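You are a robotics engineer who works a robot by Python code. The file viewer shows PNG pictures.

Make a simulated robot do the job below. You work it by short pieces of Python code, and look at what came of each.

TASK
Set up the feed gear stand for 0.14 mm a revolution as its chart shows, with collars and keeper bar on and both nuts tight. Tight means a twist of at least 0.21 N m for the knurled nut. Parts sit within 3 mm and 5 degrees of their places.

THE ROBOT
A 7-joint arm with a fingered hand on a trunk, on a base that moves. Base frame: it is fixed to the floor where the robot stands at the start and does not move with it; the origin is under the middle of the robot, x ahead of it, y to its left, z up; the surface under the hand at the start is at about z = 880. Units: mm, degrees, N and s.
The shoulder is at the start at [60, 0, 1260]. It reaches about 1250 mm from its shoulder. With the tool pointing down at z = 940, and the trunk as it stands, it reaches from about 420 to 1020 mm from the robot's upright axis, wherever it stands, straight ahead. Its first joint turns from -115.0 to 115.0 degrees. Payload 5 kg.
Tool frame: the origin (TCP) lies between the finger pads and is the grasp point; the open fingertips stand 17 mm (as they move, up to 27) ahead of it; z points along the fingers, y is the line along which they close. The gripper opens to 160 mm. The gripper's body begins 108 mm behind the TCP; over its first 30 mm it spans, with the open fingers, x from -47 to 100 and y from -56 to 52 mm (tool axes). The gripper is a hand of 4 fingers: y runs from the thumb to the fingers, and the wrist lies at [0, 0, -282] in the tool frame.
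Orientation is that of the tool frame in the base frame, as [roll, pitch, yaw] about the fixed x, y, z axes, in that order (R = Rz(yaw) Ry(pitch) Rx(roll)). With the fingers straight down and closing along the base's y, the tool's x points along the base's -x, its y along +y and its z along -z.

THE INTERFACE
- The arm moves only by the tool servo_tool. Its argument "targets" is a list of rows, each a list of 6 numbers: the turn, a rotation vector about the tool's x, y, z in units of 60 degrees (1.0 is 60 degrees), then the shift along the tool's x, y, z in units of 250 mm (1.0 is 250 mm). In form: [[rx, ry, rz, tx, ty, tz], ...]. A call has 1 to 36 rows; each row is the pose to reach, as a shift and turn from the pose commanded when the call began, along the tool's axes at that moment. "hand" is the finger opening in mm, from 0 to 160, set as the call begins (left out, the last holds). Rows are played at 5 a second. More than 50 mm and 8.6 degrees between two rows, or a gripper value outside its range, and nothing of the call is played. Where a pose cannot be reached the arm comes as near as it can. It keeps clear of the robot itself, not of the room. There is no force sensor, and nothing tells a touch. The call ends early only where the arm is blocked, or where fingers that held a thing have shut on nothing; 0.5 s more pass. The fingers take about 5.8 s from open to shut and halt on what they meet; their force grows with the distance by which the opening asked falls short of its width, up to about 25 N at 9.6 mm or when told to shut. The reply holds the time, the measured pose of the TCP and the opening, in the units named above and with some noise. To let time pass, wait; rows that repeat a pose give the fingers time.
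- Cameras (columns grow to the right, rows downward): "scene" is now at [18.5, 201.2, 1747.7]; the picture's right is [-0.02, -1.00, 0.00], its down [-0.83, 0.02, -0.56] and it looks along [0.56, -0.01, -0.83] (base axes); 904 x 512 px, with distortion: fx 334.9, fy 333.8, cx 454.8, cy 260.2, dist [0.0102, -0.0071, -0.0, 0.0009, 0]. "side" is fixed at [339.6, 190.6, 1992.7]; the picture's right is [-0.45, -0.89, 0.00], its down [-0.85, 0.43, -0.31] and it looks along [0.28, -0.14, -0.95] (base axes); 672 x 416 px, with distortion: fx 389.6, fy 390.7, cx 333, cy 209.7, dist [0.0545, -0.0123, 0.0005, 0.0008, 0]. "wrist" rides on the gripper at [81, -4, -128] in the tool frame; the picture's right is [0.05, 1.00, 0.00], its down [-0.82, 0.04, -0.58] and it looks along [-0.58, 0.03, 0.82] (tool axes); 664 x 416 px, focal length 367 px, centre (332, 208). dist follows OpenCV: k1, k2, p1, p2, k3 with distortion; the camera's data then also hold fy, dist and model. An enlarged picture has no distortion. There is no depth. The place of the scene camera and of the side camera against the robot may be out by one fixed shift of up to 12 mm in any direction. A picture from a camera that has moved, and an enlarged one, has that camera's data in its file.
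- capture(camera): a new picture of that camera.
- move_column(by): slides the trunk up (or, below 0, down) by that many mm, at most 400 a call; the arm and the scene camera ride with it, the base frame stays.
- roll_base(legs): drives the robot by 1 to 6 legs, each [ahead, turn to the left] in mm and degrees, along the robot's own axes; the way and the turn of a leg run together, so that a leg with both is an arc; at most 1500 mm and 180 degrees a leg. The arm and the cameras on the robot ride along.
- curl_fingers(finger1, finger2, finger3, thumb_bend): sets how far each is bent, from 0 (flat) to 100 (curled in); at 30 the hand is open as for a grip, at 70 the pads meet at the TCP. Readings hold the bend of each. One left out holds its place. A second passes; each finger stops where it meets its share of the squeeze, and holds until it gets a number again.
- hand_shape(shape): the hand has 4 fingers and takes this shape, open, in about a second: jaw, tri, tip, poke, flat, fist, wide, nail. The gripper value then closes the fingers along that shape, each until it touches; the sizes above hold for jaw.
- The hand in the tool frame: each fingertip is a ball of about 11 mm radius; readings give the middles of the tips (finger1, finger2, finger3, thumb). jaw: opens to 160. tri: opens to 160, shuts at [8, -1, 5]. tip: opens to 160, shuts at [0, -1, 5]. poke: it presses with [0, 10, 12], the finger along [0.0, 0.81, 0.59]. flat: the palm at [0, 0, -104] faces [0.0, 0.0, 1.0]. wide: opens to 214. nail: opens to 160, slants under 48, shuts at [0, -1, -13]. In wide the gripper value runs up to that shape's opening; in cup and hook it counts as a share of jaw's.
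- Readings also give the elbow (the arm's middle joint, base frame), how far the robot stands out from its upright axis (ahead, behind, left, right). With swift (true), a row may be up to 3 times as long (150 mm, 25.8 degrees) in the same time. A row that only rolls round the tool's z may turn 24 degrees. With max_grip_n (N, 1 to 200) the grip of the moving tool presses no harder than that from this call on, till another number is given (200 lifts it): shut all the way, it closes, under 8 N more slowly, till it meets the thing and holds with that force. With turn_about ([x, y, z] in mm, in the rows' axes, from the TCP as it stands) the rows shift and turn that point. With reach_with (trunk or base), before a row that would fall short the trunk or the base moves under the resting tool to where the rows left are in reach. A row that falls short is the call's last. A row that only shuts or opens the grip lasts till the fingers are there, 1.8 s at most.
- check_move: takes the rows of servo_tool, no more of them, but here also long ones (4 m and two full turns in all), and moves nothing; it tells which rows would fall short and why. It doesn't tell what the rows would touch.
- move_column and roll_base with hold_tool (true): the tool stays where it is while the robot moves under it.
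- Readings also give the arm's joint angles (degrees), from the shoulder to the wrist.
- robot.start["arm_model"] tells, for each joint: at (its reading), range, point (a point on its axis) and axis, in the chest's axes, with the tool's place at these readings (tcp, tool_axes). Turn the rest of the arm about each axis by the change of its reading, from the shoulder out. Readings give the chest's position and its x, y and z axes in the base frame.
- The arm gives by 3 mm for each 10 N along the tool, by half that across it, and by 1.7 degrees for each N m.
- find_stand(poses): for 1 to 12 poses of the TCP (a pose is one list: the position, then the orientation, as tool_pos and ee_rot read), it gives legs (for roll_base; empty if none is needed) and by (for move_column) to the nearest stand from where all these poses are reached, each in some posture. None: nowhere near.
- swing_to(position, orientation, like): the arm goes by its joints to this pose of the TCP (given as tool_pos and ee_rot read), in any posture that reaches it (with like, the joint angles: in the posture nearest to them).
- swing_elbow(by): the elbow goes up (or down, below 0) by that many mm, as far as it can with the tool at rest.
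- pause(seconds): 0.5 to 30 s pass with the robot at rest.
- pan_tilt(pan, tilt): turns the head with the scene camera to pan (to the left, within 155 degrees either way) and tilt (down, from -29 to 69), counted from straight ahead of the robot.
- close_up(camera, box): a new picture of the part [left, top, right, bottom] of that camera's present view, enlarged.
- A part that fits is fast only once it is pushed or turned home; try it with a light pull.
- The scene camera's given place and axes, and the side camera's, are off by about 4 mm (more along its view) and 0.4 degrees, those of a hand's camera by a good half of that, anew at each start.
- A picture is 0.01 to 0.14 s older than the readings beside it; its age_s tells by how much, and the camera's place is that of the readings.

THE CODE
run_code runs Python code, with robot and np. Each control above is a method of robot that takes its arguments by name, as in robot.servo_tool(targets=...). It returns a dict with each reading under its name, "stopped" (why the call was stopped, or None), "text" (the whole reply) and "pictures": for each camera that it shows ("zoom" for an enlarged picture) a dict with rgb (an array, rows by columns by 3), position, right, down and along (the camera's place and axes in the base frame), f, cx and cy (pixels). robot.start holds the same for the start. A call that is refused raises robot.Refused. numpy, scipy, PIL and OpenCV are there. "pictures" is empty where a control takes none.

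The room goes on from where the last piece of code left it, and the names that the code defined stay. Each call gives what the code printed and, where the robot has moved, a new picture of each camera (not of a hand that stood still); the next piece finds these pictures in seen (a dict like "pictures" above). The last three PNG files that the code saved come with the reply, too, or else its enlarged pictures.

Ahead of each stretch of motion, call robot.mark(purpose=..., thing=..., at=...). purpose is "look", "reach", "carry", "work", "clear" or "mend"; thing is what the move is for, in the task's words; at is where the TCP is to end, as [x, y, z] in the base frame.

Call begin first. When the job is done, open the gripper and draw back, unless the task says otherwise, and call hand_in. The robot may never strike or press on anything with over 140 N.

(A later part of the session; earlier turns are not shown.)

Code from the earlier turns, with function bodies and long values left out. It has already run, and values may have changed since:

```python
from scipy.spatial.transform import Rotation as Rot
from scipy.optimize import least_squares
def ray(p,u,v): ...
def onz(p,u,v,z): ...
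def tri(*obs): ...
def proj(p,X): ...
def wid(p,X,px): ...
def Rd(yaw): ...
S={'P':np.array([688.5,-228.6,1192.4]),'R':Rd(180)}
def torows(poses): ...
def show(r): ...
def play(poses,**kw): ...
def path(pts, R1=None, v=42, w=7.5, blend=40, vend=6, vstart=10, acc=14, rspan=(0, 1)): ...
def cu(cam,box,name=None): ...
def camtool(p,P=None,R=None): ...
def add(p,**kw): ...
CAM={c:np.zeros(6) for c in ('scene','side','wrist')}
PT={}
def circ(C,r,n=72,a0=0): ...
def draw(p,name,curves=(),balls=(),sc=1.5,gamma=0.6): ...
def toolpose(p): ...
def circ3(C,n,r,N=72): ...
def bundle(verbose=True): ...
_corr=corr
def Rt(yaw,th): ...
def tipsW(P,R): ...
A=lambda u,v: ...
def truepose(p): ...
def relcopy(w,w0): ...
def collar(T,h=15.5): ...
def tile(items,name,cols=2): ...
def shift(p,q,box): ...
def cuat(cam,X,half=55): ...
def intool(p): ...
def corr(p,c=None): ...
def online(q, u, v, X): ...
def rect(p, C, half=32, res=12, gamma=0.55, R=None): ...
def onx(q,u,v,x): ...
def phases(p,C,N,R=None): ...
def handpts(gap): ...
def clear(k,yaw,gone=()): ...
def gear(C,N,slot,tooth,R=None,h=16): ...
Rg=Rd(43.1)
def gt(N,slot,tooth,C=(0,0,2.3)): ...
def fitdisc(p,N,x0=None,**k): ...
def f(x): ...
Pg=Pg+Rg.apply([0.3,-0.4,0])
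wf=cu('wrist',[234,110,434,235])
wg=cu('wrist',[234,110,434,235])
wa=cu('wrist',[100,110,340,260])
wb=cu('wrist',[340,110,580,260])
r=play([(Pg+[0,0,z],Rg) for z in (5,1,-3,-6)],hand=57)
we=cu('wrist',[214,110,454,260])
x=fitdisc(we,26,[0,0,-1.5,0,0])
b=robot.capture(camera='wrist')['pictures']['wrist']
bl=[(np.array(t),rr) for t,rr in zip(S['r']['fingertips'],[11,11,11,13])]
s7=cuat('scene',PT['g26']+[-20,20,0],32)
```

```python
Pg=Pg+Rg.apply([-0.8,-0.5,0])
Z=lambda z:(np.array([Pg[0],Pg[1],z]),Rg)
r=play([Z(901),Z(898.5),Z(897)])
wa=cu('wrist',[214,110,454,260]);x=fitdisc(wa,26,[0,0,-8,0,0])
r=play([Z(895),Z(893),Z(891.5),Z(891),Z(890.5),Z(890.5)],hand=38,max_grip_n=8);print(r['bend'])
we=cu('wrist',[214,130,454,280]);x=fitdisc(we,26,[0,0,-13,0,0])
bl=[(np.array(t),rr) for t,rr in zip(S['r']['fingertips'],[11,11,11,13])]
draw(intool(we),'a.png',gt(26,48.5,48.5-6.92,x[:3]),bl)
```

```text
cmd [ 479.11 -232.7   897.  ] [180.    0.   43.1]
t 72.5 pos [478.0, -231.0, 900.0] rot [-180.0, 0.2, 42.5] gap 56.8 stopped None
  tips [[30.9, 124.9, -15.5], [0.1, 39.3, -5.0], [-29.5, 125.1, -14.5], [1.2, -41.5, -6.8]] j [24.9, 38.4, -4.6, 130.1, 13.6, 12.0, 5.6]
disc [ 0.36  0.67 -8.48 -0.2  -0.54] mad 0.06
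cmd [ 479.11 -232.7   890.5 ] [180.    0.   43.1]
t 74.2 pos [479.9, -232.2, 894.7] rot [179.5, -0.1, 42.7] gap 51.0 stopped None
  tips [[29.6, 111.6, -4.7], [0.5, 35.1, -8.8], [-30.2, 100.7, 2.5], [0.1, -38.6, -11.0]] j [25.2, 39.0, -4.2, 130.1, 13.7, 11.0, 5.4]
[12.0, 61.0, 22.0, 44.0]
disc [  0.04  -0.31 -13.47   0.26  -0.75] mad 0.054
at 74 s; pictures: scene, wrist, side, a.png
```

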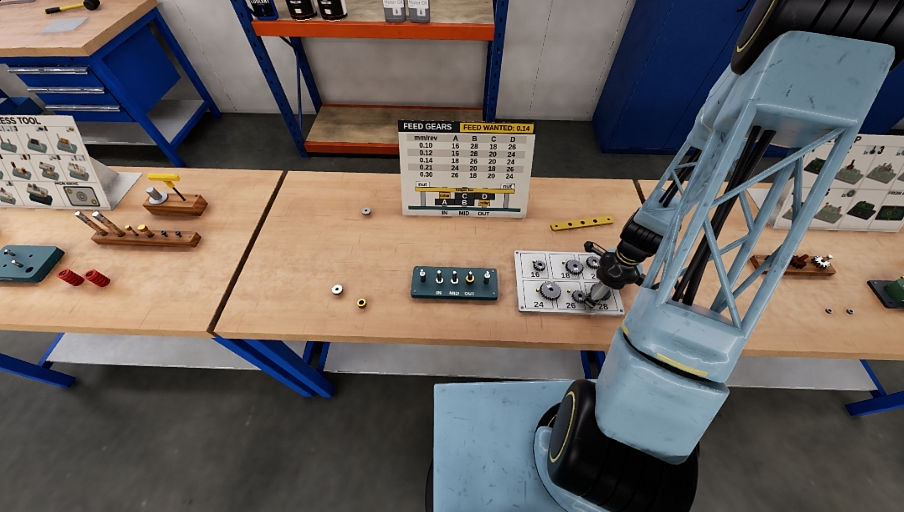

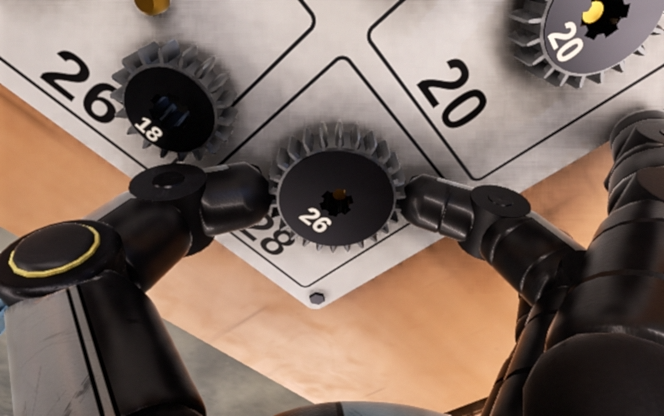

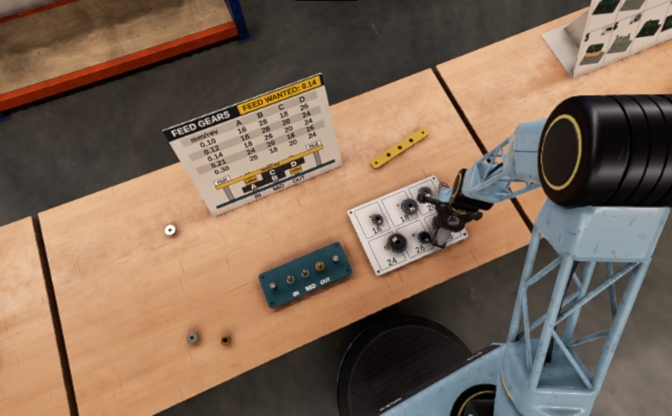

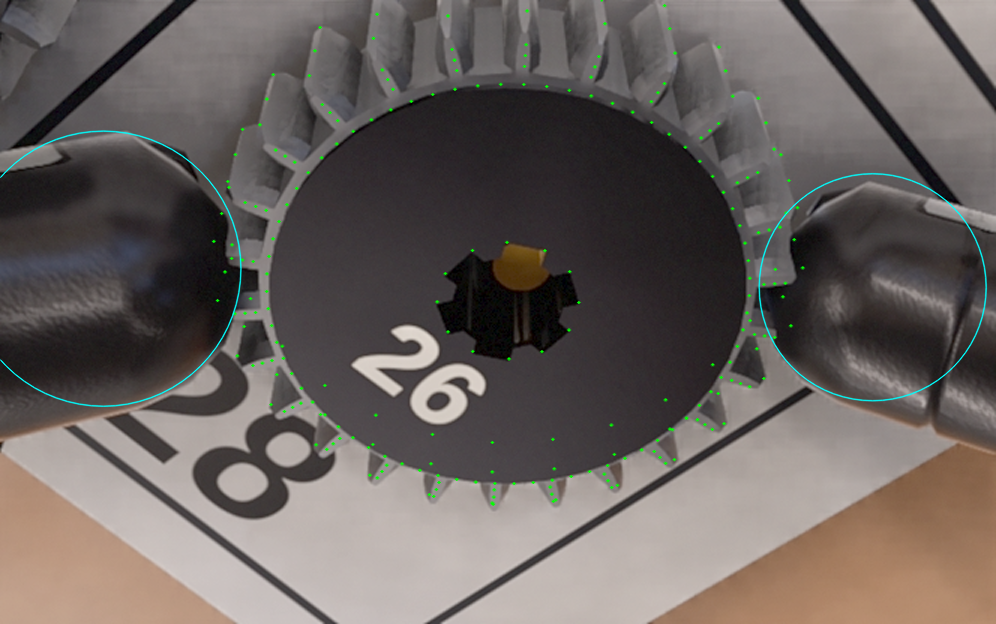

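```python
robot.mark(purpose='carry',thing='gear 26 (B)',at=[526,184,908])
r=play([Z(893),Z(895),Z(897)]);print(r['bend'])
wf=cu('wrist',[214,130,454,280]);x=fitdisc(wf,26,[0,0,-12,0,0])
tile([(w,(),()) for w in (we,wf)],'a.png')
```

```text
cmd [ 479.11 -232.7   897.  ] [180.    0.   43.1]
t 75.3 pos [478.7, -232.3, 897.9] rot [179.3, 0.0, 42.7] gap 51.3 stopped None
  tips [[30.6, 105.9, -1.1], [0.5, 35.1, -8.8], [-29.7, 94.6, 5.2], [0.3, -38.8, -10.1]] j [24.9, 38.4, -4.5, 130.4, 13.7, 10.9, 5.6]
[17.0, 61.0, 27.0, 46.0]
disc [  0.04  -0.49 -12.16  -2.17  -2.7 ] mad 0.064
at 75 s; pictures: scene, wrist, side, a.png
```

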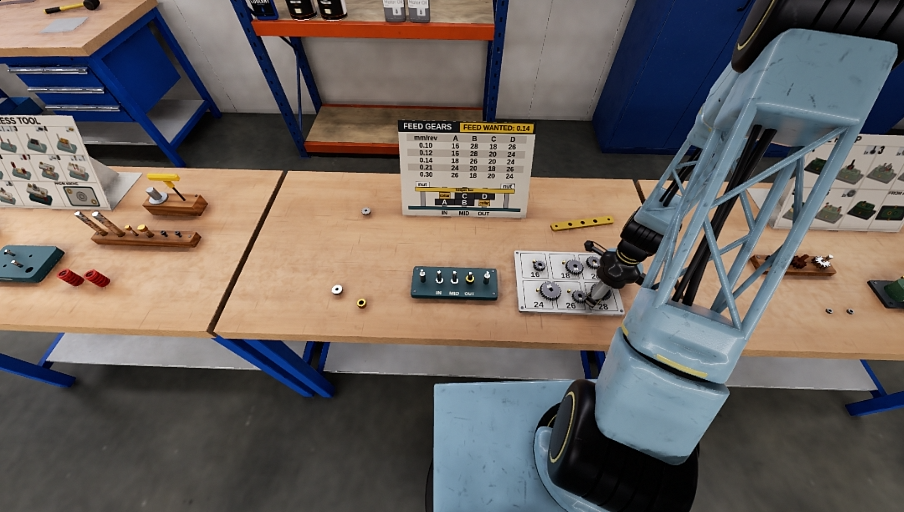

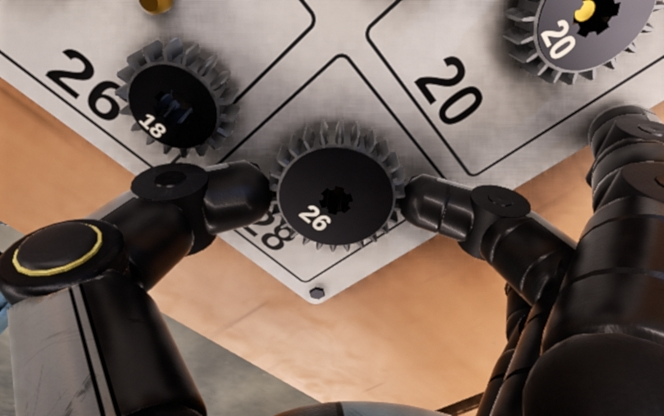

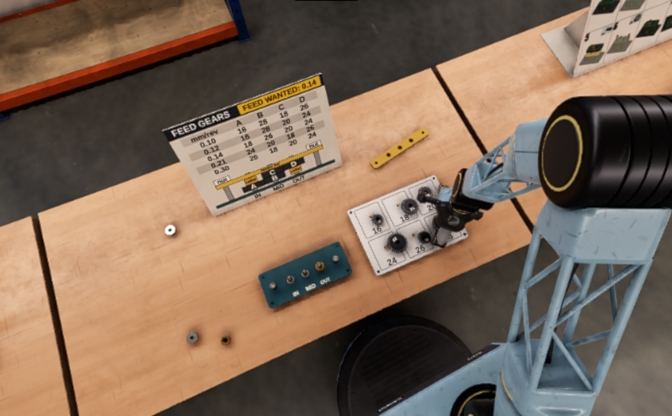

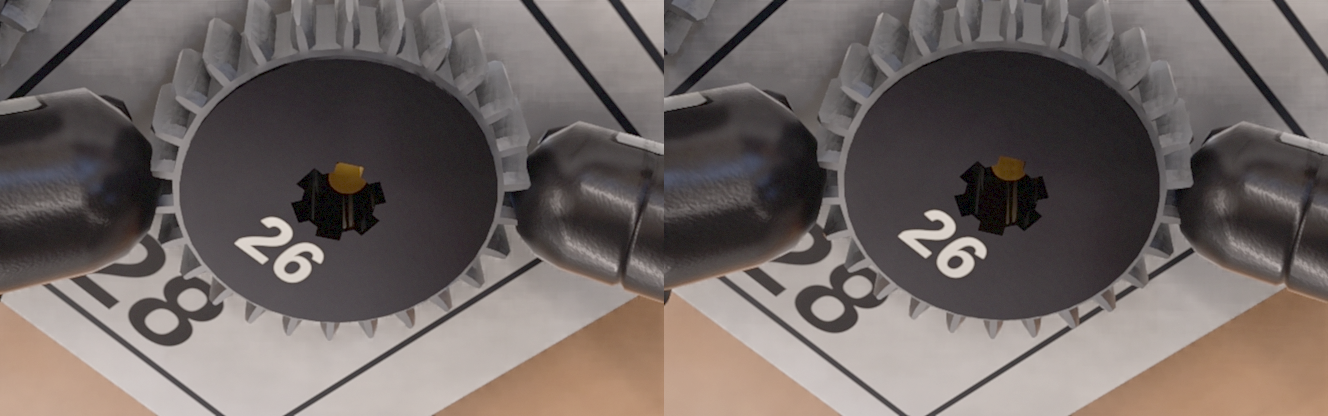

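```python
r=play([Z(898.5),Z(900)]);print(r['bend'])
wg=cu('wrist',[214,130,454,280]);x=fitdisc(wg,26,x)
tile([(w,(),()) for w in (wf,wg)],'a.png')
```

```text
cmd [ 479.11 -232.7   900.  ] [180.    0.   43.1]
t 76.1 pos [478.2, -232.5, 899.7] rot [179.4, 0.0, 42.7] gap 51.6 stopped None
  tips [[30.3, 102.2, 1.5], [0.5, 35.1, -8.8], [-29.7, 94.6, 5.2], [0.3, -37.6, -10.6]] j [24.9, 38.1, -4.6, 130.4, 13.6, 11.2, 5.6]
[21.0, 61.0, 27.0, 46.0]
disc [  0.03  -0.13 -11.99  -1.51  -2.24] mad 0.048
at 76 s; pictures: scene, wrist, side, a.png
```

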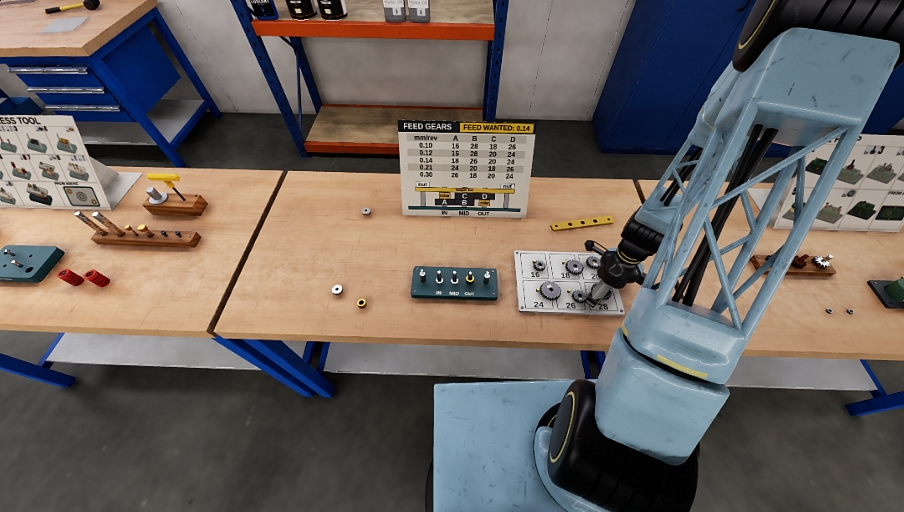

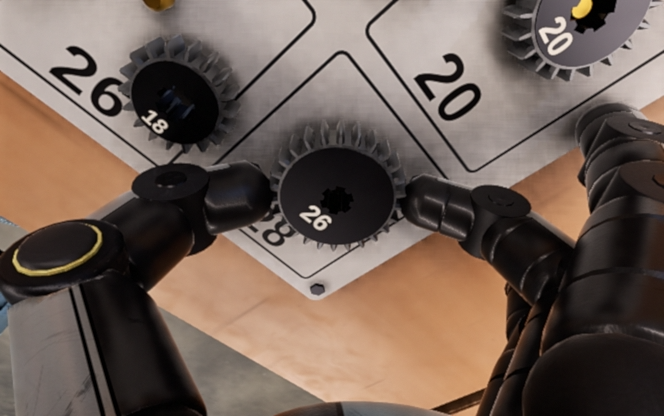

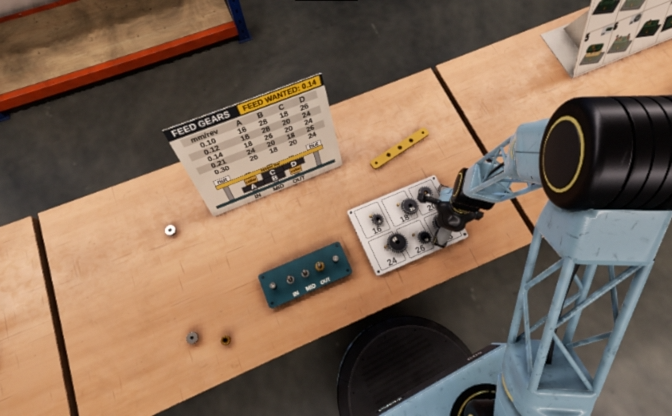

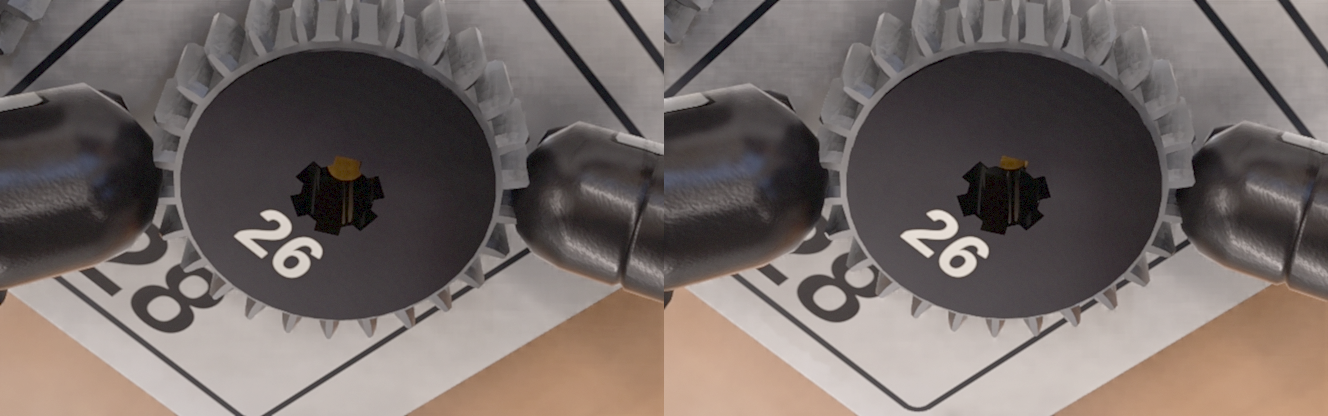

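```python
r=play([Z(901),Z(902),Z(903),Z(904),Z(904.5),Z(905)]);print(r['bend'])
wh=cu('wrist',[214,130,454,280]);x=fitdisc(wh,26,x);print(shift(wg,wh,(230,150,420,300)))
tile([(w,(),()) for w in (wg,wh)],'a.png')
```

```text
cmd [ 479.11 -232.7   905.  ] [180.    0.   43.1]
t 77.8 pos [477.4, -232.7, 905.3] rot [179.7, 0.1, 42.7] gap 51.8 stopped None
  tips [[30.5, 96.1, 4.9], [-0.7, 36.5, -8.6], [-29.7, 94.6, 5.2], [0.3, -37.6, -10.6]] j [24.7, 37.6, -4.9, 130.4, 13.5, 12.2, 5.7]
[26.0, 61.0, 27.0, 46.0]
disc [ -0.01  -0.01 -11.99  -1.47  -2.73] mad 0.058
((0.9175045786994502, 0.6468056196495553), 0.9059712407324049)
at 78 s; pictures: scene, wrist, side, a.png
```

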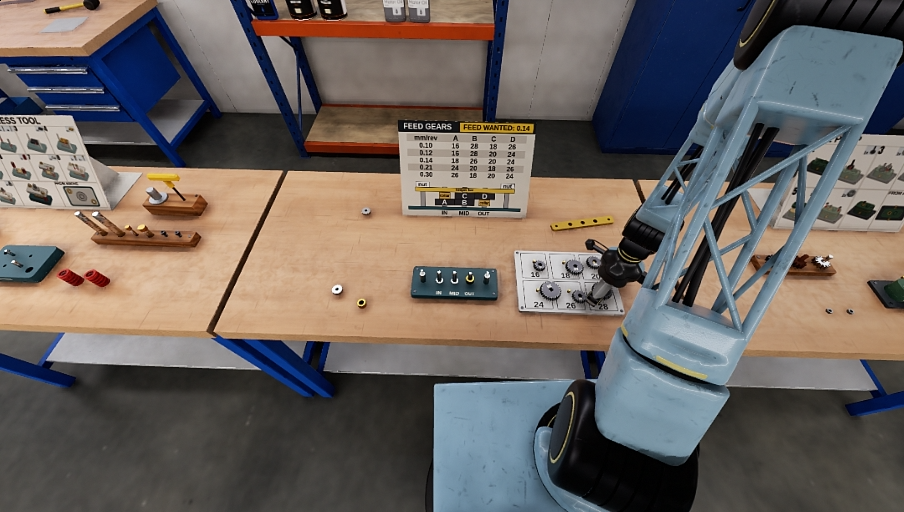

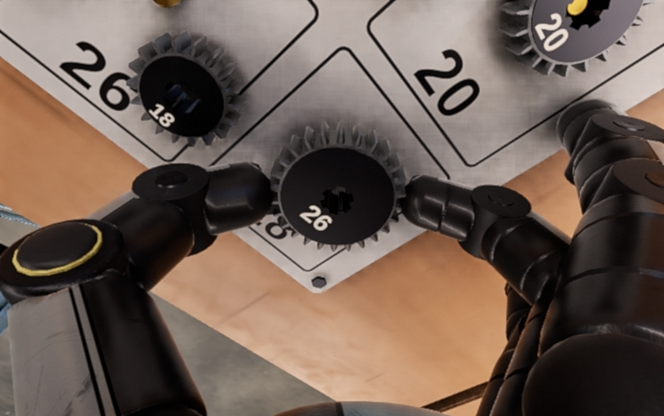

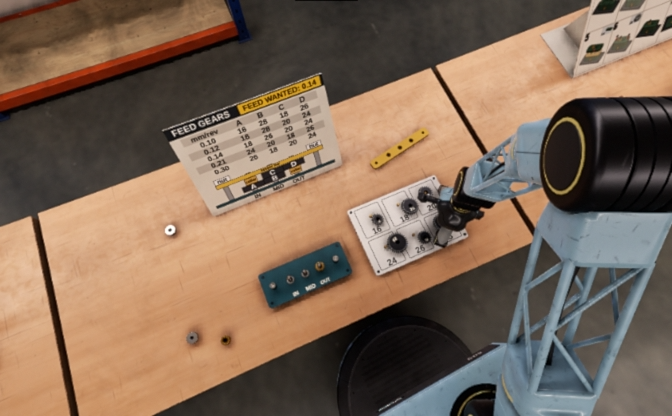

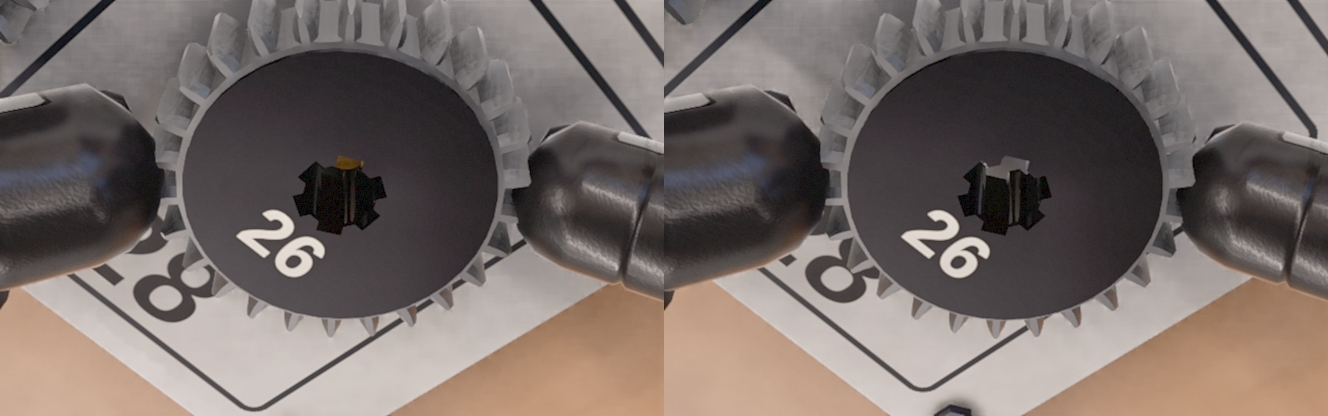

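```python
T=PT['MID']
def Rlev(yaw,x): return Rd(yaw)*Rot.from_rotvec([-(x[3]+0.15),-(x[4]+0.55),0],degrees=True)
P0=S['P'].copy()
r=play(path([P0+[0,0,55],[T[0]-8,T[1]-130,1000],[T[0],T[1],995]],Rlev(38.1,x),v=34,acc=7,blend=40,vstart=6,rspan=(0.1,0.9)))
wi=cu('wrist',[214,130,454,280]);x=fitdisc(wi,26,x);print(shift(wh,wi,(230,150,420,300)))
draw(intool(wi),'b.png',gear(x[:3],26,48.5,48.5-6.92,R=Rot.from_rotvec([x[3],x[4],0],degrees=True)*Rd(0)))
ks=['IN','fIN','fMID','postL','boltFR','boltNR','boltFL','MID','OUT']
ws=[cuat('wrist',PT['IN']-[0,0,20],55),cuat('wrist',PT['postL'],55),cuat('wrist',PT['fMID'],55),cuat('wrist',PT['boltFR'],55)]
tile([(w,[PT[k] for k in ks],()) for w in ws],'a.png')
```

```text
cmd [525.76 183.88 995.  ] [-178.68   -2.18   38.07]
t 82.0 pos [526.5, 185.3, 996.1] rot [-178.8, -1.9, 37.5] gap 51.9 stopped None
  tips [[30.0, 95.4, 3.7], [-0.7, 36.5, -8.6], [-29.7, 94.6, 5.2], [0.2, -36.8, -11.1]] j [-30.7, 28.2, -11.7, 128.6, 18.6, 23.3, 55.8]
disc [ -0.06   0.84 -12.36   0.16  -3.82] mad 0.044
((5.839894908243963, 3.394405548373328), 0.8597367281383939)
at 82 s; pictures: scene, wrist, side, b.png, a.png
```

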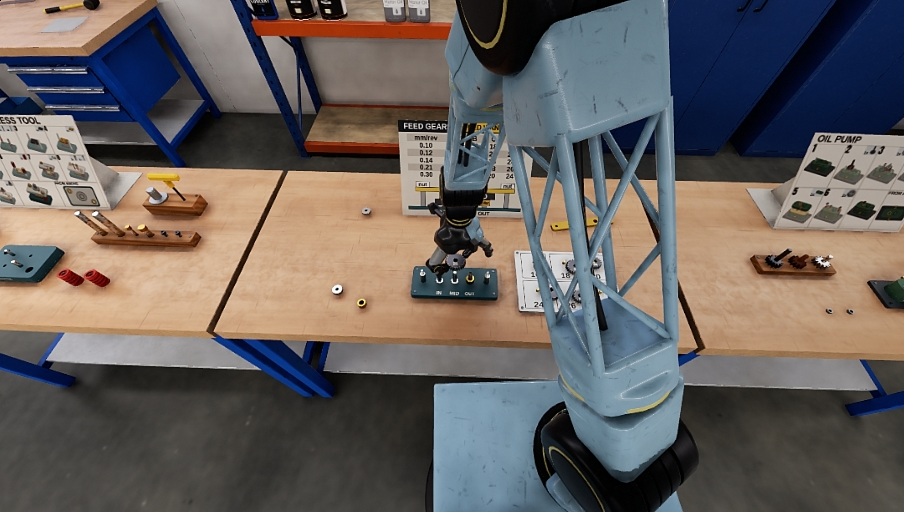

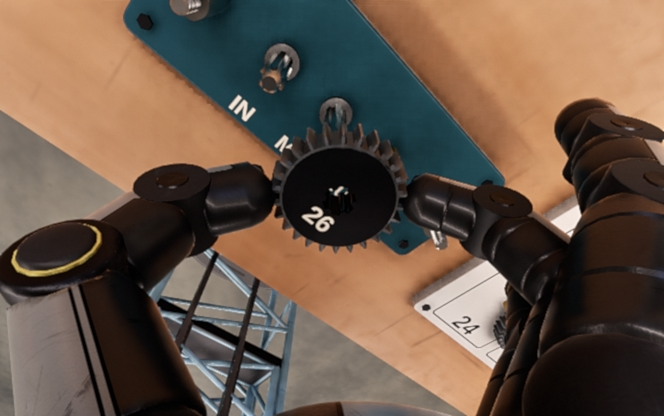

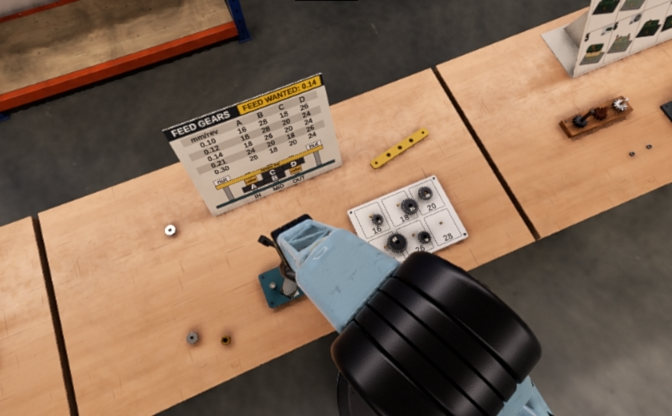

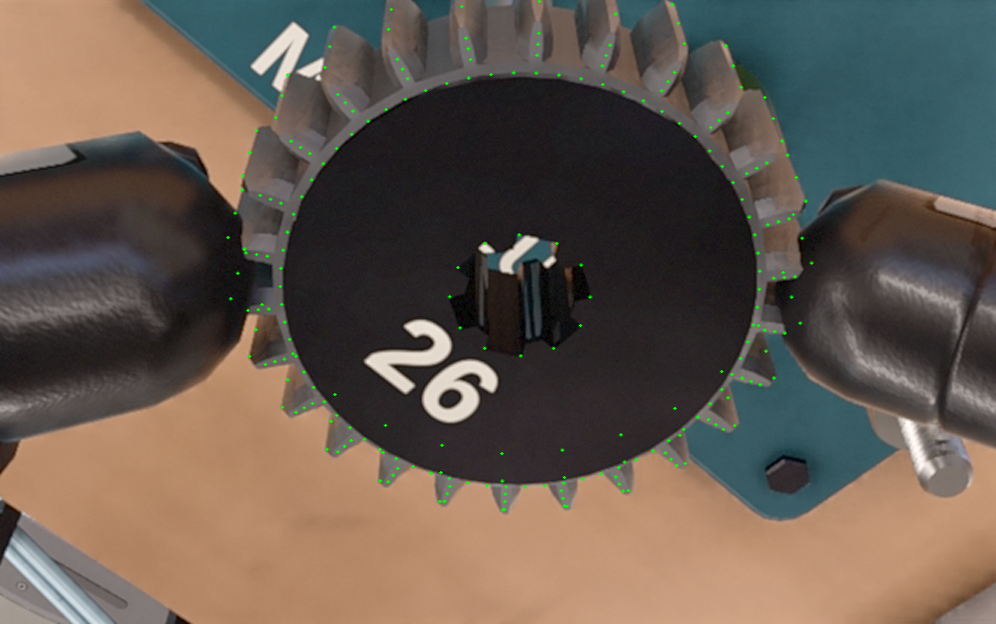

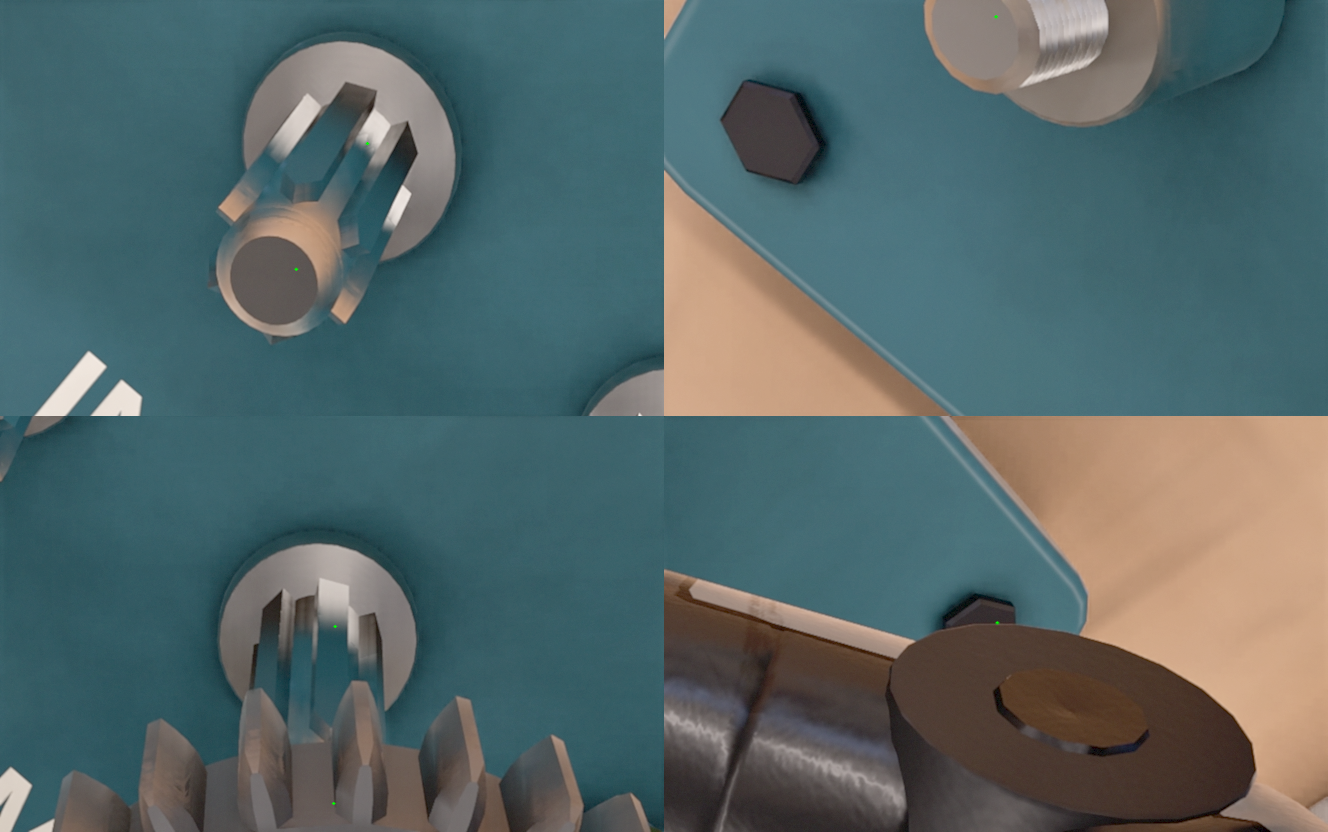

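```python
add(ws[0],IN=(273.5,280),fIN=(349.5,153));add(ws[1],postL=(311,34),boltNL=(105,132));add(ws[2],fMID=(318,225));add(wi,boltNR=A(787,476),postR=A(945,477))
bundle(['IN','MID','OUT','fIN','fMID','fOUT','postL','postR'])
P,R=truepose(wi);print('tool',P,R.as_euler('xyz',degrees=True),'cmd',S['P'])
def Rgear(x): return Rot.from_rotvec([x[3]+0.15,x[4]+0.55,0],degrees=True)
Gw=P+R.apply(x[:3]);print(Gw,(R*Rgear(x)).apply([0,0,1]))
s7=cuat('scene',Gw-[0,0,30],32);draw(s7,'a.png',gear(Gw,26,48.5,48.5-6.92,R=R*Rgear(x)*Rd(0))+[PT['MID'],PT['OUT']],sc=1.2)
```

```text
cost 49.72234619737809 198
scene [ 0.48  0.32  0.1  -0.   -1.64  4.6 ] [0.08 0.08 0.07 1.58 1.57 1.4 ]
side [-0.08  0.05 -0.14 -2.2  -2.51 -3.02] [0.1  0.1  0.08 2.12 2.   1.43]
wrist [-0.23 -0.07 -0.09 -2.57  1.73 -2.53] [0.06 0.08 0.08 0.39 0.38 0.65]
stop [ 607.1 -232.3 1320.3] [ 0.04 -0.    0.02 -0.06 -0.5  -0.79]
stop [ 860.7 -169.5 1084.2] [ 0.05  0.    0.07 -0.51 -0.68  0.68]
stop [ 674.1 -128.7 1137.5] [-0.03 -0.06  0.08  0.97  0.01 -0.11]
stop [ 766.6 -273.1 1017.5] [ 0.    0.06 -0.03  2.21  0.05 -0.16]
stop [ 679.5 -145.4 1088.8] [ 0.01  0.   -0.01 -0.27 -0.29 -0.44]
stop [ 523.1  221.7 1136.3] [-0.08 -0.01  0.04  0.51 -0.43 -0.32]
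stop [ 524.6  220.3 1048.5] [-0.04  0.01 -0.06 -0.94  0.29 -0.19]
stop [ 536.1 -174.2 1075.4] [ 0.    0.04 -0.05  0.89  0.24 -0.89]
stop [ 586.9  231.8 1126. ] [ 0.04  0.05 -0.05  1.41 -0.36 -0.81]
IN [527.96 227.92 948.89] [0.7  0.61 0.71]
MID [525.36 183.98 948.9 ] [0.65 0.62 0.71]
OUT [522.59 140.09 948.9 ] [0.61 0.61 0.71]
fIN [527.93 228.13 903.35] [0.71 0.65 0.75]
fMID [525.27 184.15 903.37] [0.65 0.61 0.74]
fOUT [522.48 140.11 903.37] [0.62 0.6  0.75]
postL [530.93 276.03 954.05] [0.76 0.68 0.69]
postR [519.73  92.41 954.03] [0.57 0.58 0.68]
  res side IN [-0.72 -0.19]
  res side tNL [ 0.57 -0.12]
tool [527.66 183.74 995.52] [-178.74   -1.87   37.5 ] cmd [525.76 183.88 995.  ]
[ 527.97  182.58 1007.85] [-0.04  0.01 -1.  ]
at 82 s; pictures: a.png
```

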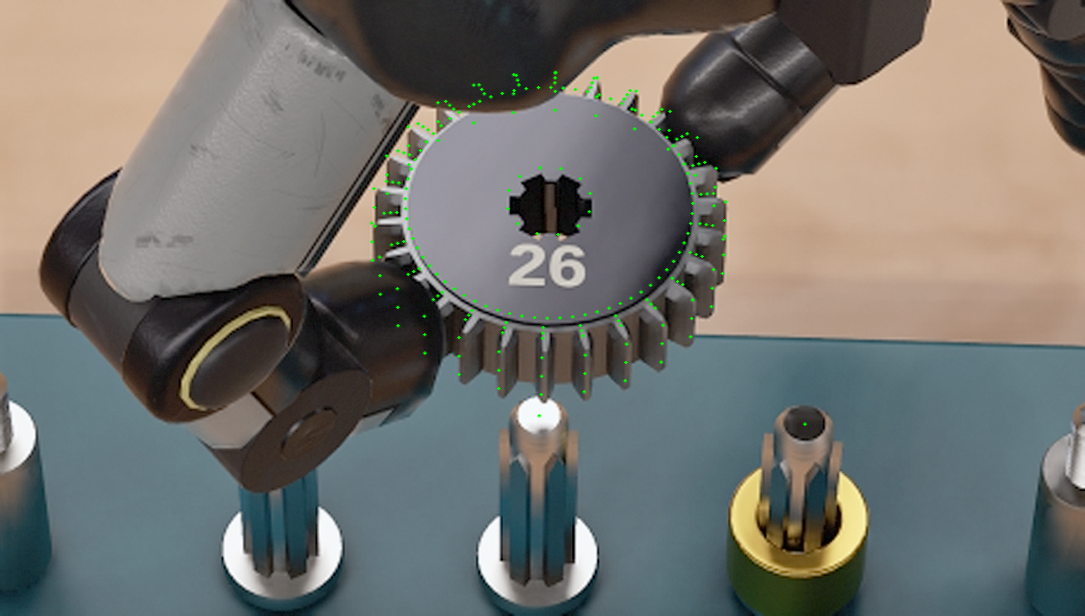

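```python
qt=intool(wi);d=x[:3]-qt['position'];d/=np.linalg.norm(d);gc=x[:3]+0.9*d;print(gc)
S['P'],S['R']=P.copy(),R
Rp=Rlev(38.1,x);T=(PT['MID']+PT['fMID'])/2
def GP(zb): return (np.array([T[0],T[1],zb+16])-Rp.apply(gc),Rp)
r=play([GP(z) for z in (984,972,962,956,952,949,946.5,944.5)])
wj=cu('wrist',[214,130,454,280]);x2=fitdisc(wj,26,x)
s7=cuat('scene',PT['MID'],32);draw(s7,'a.png',gear(np.r_[T[:2],960.5],26,86.6,86.6-6.92),sc=1.2)
draw(wj,'b.png')
```

```text
[ -0.57   0.88 -11.62]
cmd [525.78 185.47 948.93] [179.69  -3.27  38.11]
t 83.9 pos [526.1, 186.8, 948.0] rot [179.7, -3.4, 38.3] gap 51.9 stopped None
  tips [[30.0, 95.4, 3.7], [-0.7, 36.5, -8.6], [-29.7, 94.6, 5.2], [0.2, -36.8, -11.1]] j [-28.8, 32.9, -8.5, 129.9, 20.5, 14.9, 53.9]
disc [  0.07   0.85 -12.52   0.37  -5.65] mad 0.057
at 84 s; pictures: scene, wrist, side, a.png, b.png
```

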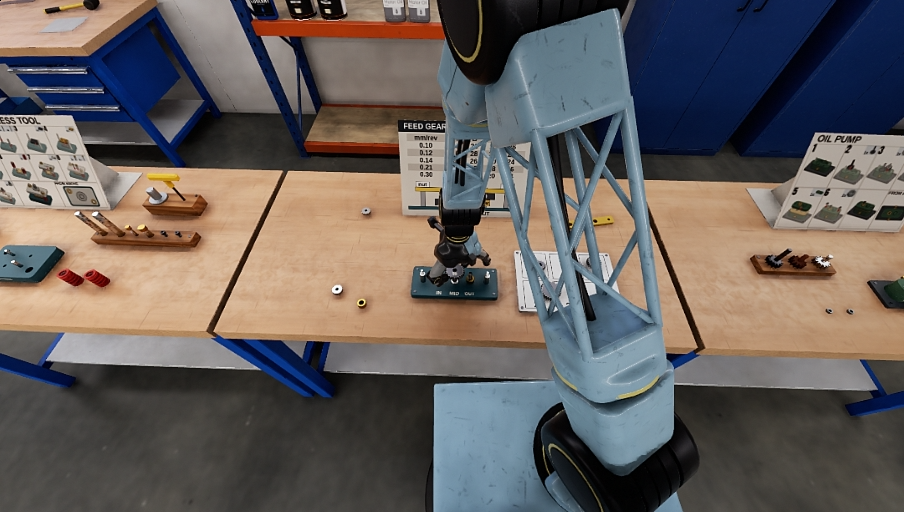

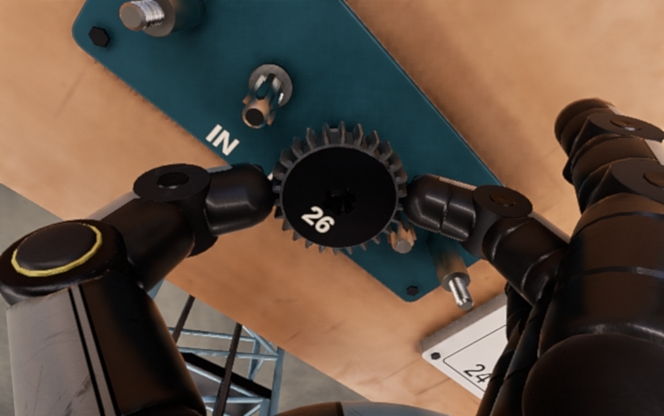

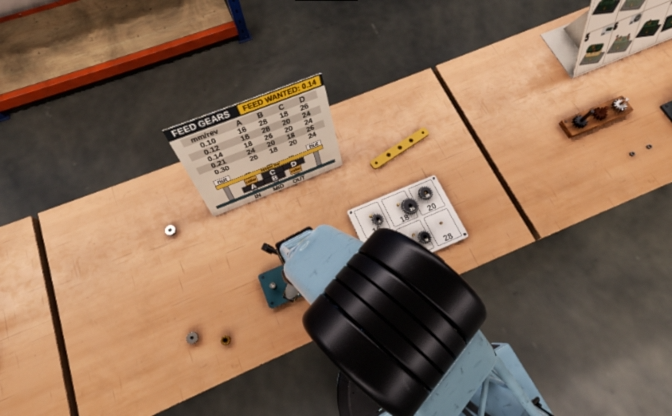

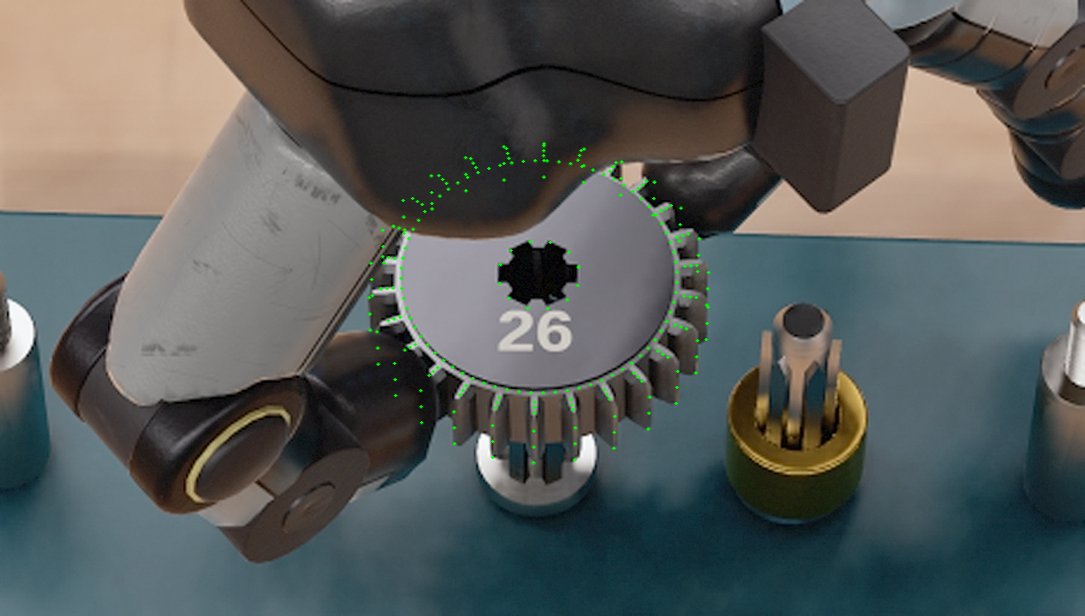

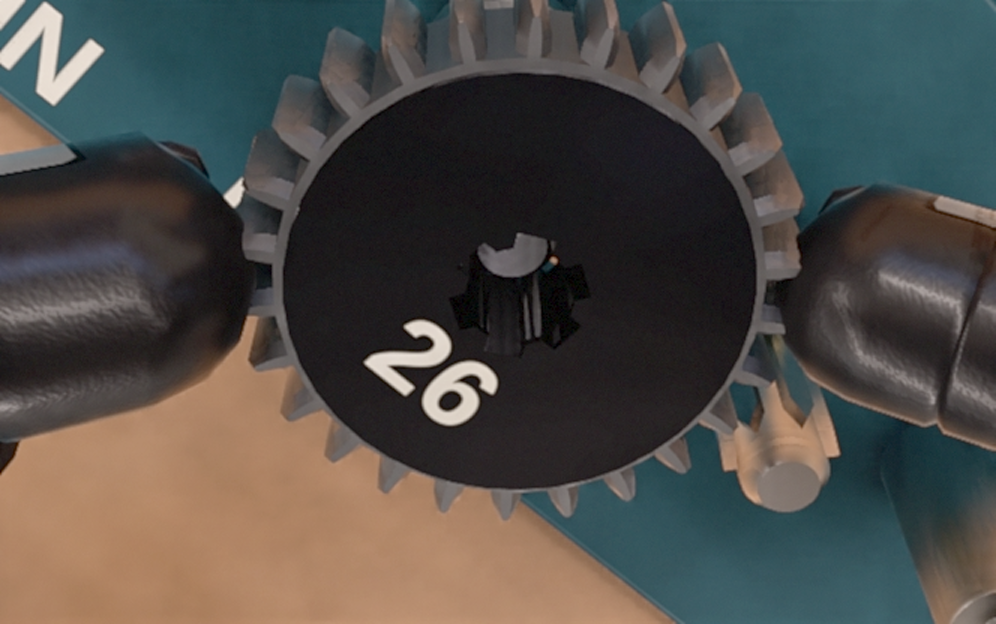

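```python
r=play([GP(z) for z in (942,939,935,930,924,919,915)])
wj=cu('wrist',[214,130,454,280]);x2=fitdisc(wj,26,x)
if abs(x2[2]-x[2])<1.5 and r['tool_pos'][2]<S['P'][2]+2.5:
    r=play([GP(z) for z in (914,912.5,911,910,909.5,909.5)],hand=57)
wj=cu('wrist',[214,130,454,280])
s7=cuat('scene',PT['fMID'],32);draw(s7,'a.png',gear(np.r_[T[:2],919.35],26,86.6,86.6-6.92),sc=1.2)
draw(wj,'b.png',gear(np.r_[T[:2],919.35],26,86.6,86.6-6.92)+[PT['MID'],PT['OUT']])
```

```text
cmd [525.78 185.47 919.43] [179.69  -3.27  38.11]
t 85.5 pos [526.8, 185.7, 917.2] rot [179.7, -3.4, 38.3] gap 51.9 stopped None
  tips [[30.0, 95.4, 3.7], [-0.7, 36.5, -8.6], [-29.7, 94.6, 5.2], [-0.4, -38.0, -11.4]] j [-26.7, 36.5, -6.1, 129.6, 21.5, 11.5, 52.8]
disc [ -0.     0.78 -12.42   0.33  -4.48] mad 0.057
cmd [525.78 185.47 913.93] [179.69  -3.27  38.11]
t 86.8 pos [525.7, 186.4, 913.9] rot [179.2, -3.3, 38.2] gap 55.2 stopped None
  tips [[30.0, 95.4, 3.7], [0.6, 38.1, -5.5], [-29.7, 94.6, 5.2], [-0.3, -40.3, -7.5]] j [-27.3, 37.0, -6.5, 129.5, 21.6, 11.0, 53.0]
at 87 s; pictures: scene, wrist, side, a.png, b.png
```

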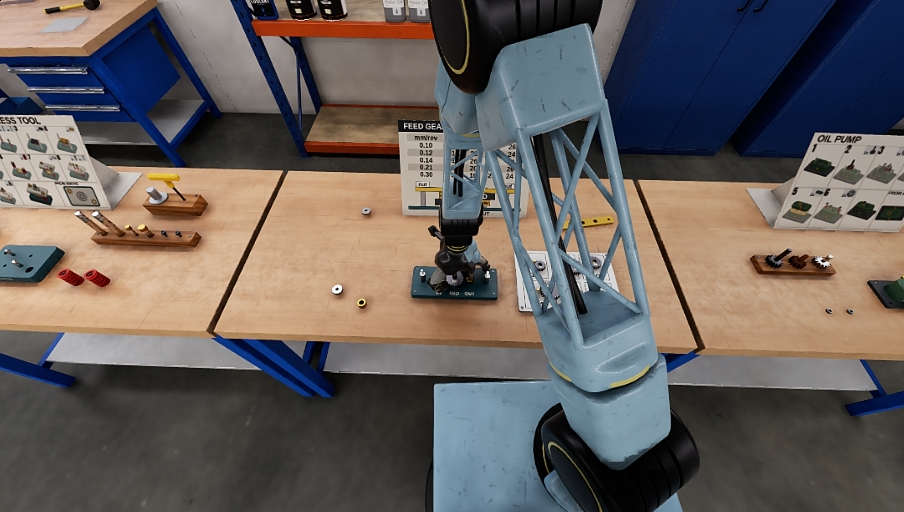

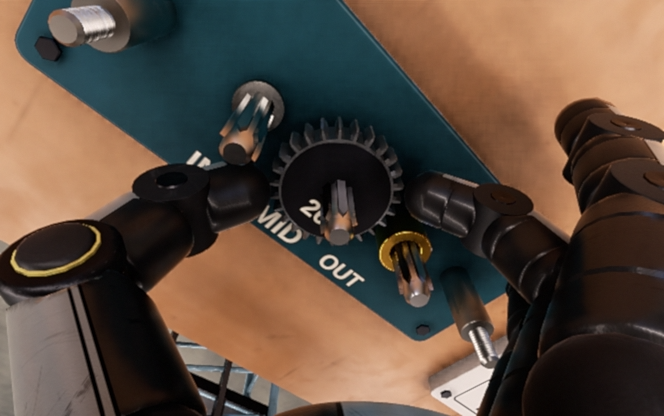

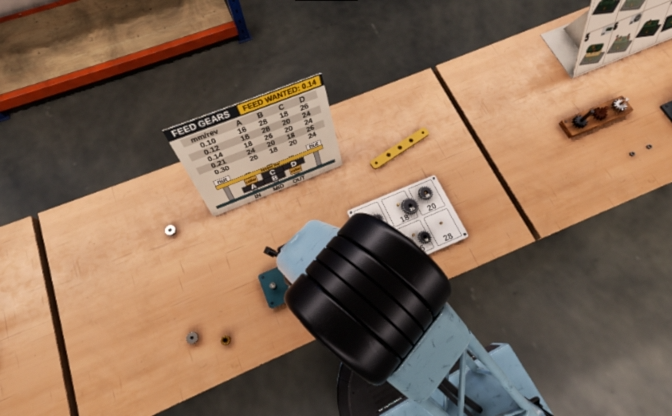

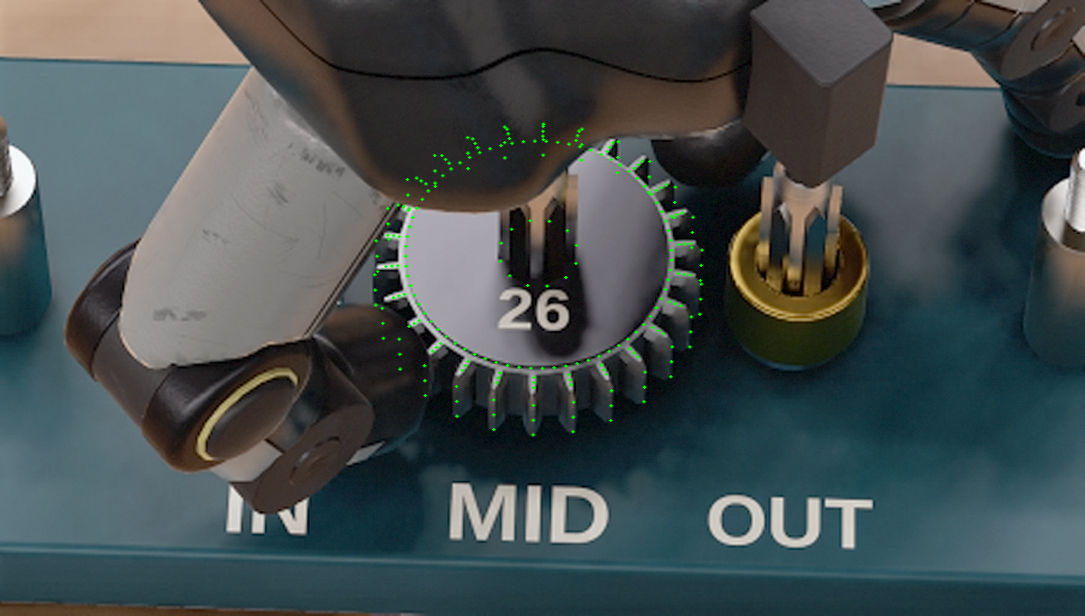

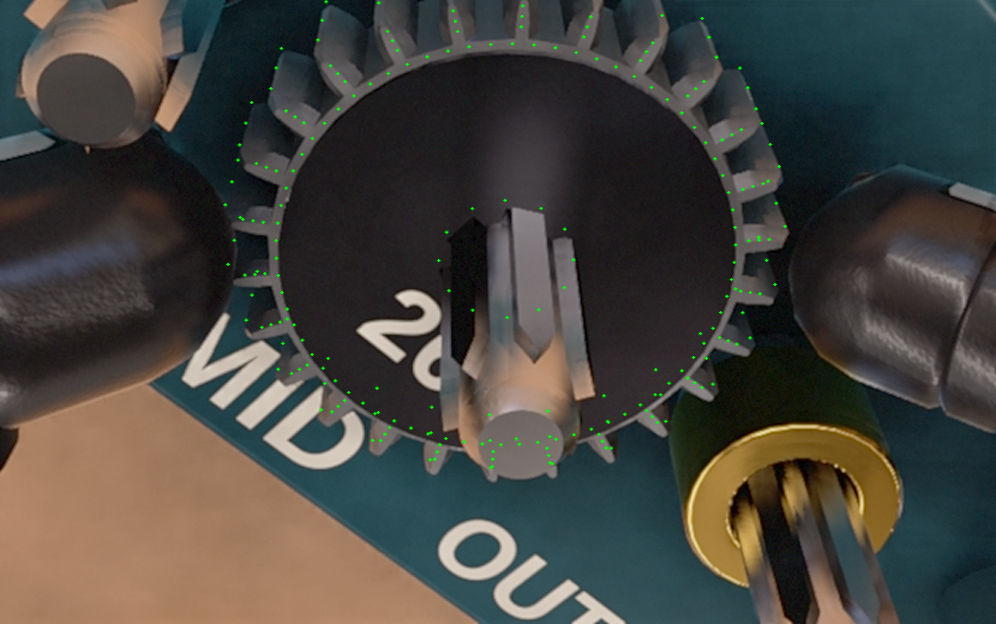

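```python
P0=S['P'].copy();G=PT['g20']
robot.mark(purpose='reach',thing='gear 20 (C)',at=[580,-240,891])
r=play(path([P0+[0,0,85],[G[0],G[1]+25,990],[G[0],G[1],925]],Rd(95.2),blend=32,vstart=7,rspan=(0.15,0.85)))
def locate(obs):
    # this stop's pose error from known landmarks
    p0=obs[0][0]
    def f(e):
        o=[]
        for p,X,uv in obs:
            q=_corr(p,CAM['wrist']+e);o+=list((proj(q,X)-uv)/q['f']*((X-q['position'])@q['along'])/0.2)
        return np.r_[o,e[:3]/0.1,e[3:]/1.3]
    s=least_squares(f,np.zeros(6));S['E'][tuple(p0['position'])]=s.x;print('stop',s.x,'res',s.fun[:-6]*0.2)
    return truepose(p0)
wa=cuat('wrist',G,95)
P,R=toolpose(wa);x=fitdisc(wa,20,np.r_[R.inv().apply(G-P),0,0]);print(R.inv().apply(G-P),R.as_euler('xyz',degrees=True))
draw(intool(wa),'a.png',gt(20,-9,-9,x[:3]))
s7=cuat('scene',PT['fMID'],32);draw(s7,'b.png',gear(np.r_[T[:2],919.35],26,86.6,86.6-6.92),sc=1.2)
```

```text
cmd [ 579.96 -239.85  925.  ] [180.    0.   95.2]
t 90.5 pos [582.5, -241.0, 924.8] rot [179.7, 0.0, 95.5] gap 57.2 stopped None
  tips [[30.3, 124.6, -14.5], [-0.1, 38.8, -5.3], [-30.2, 125.1, -14.7], [-0.1, -41.4, -7.1]] j [27.2, 40.0, 2.9, 117.0, -4.3, 22.8, -26.5]
disc [ 1.55 -1.6  15.6   0.26 -1.57] mad 0.024
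[ 0.19 -1.02 16.06] [179.64   0.01  95.44]
at 90 s; pictures: scene, wrist, side, a.png, b.png
```

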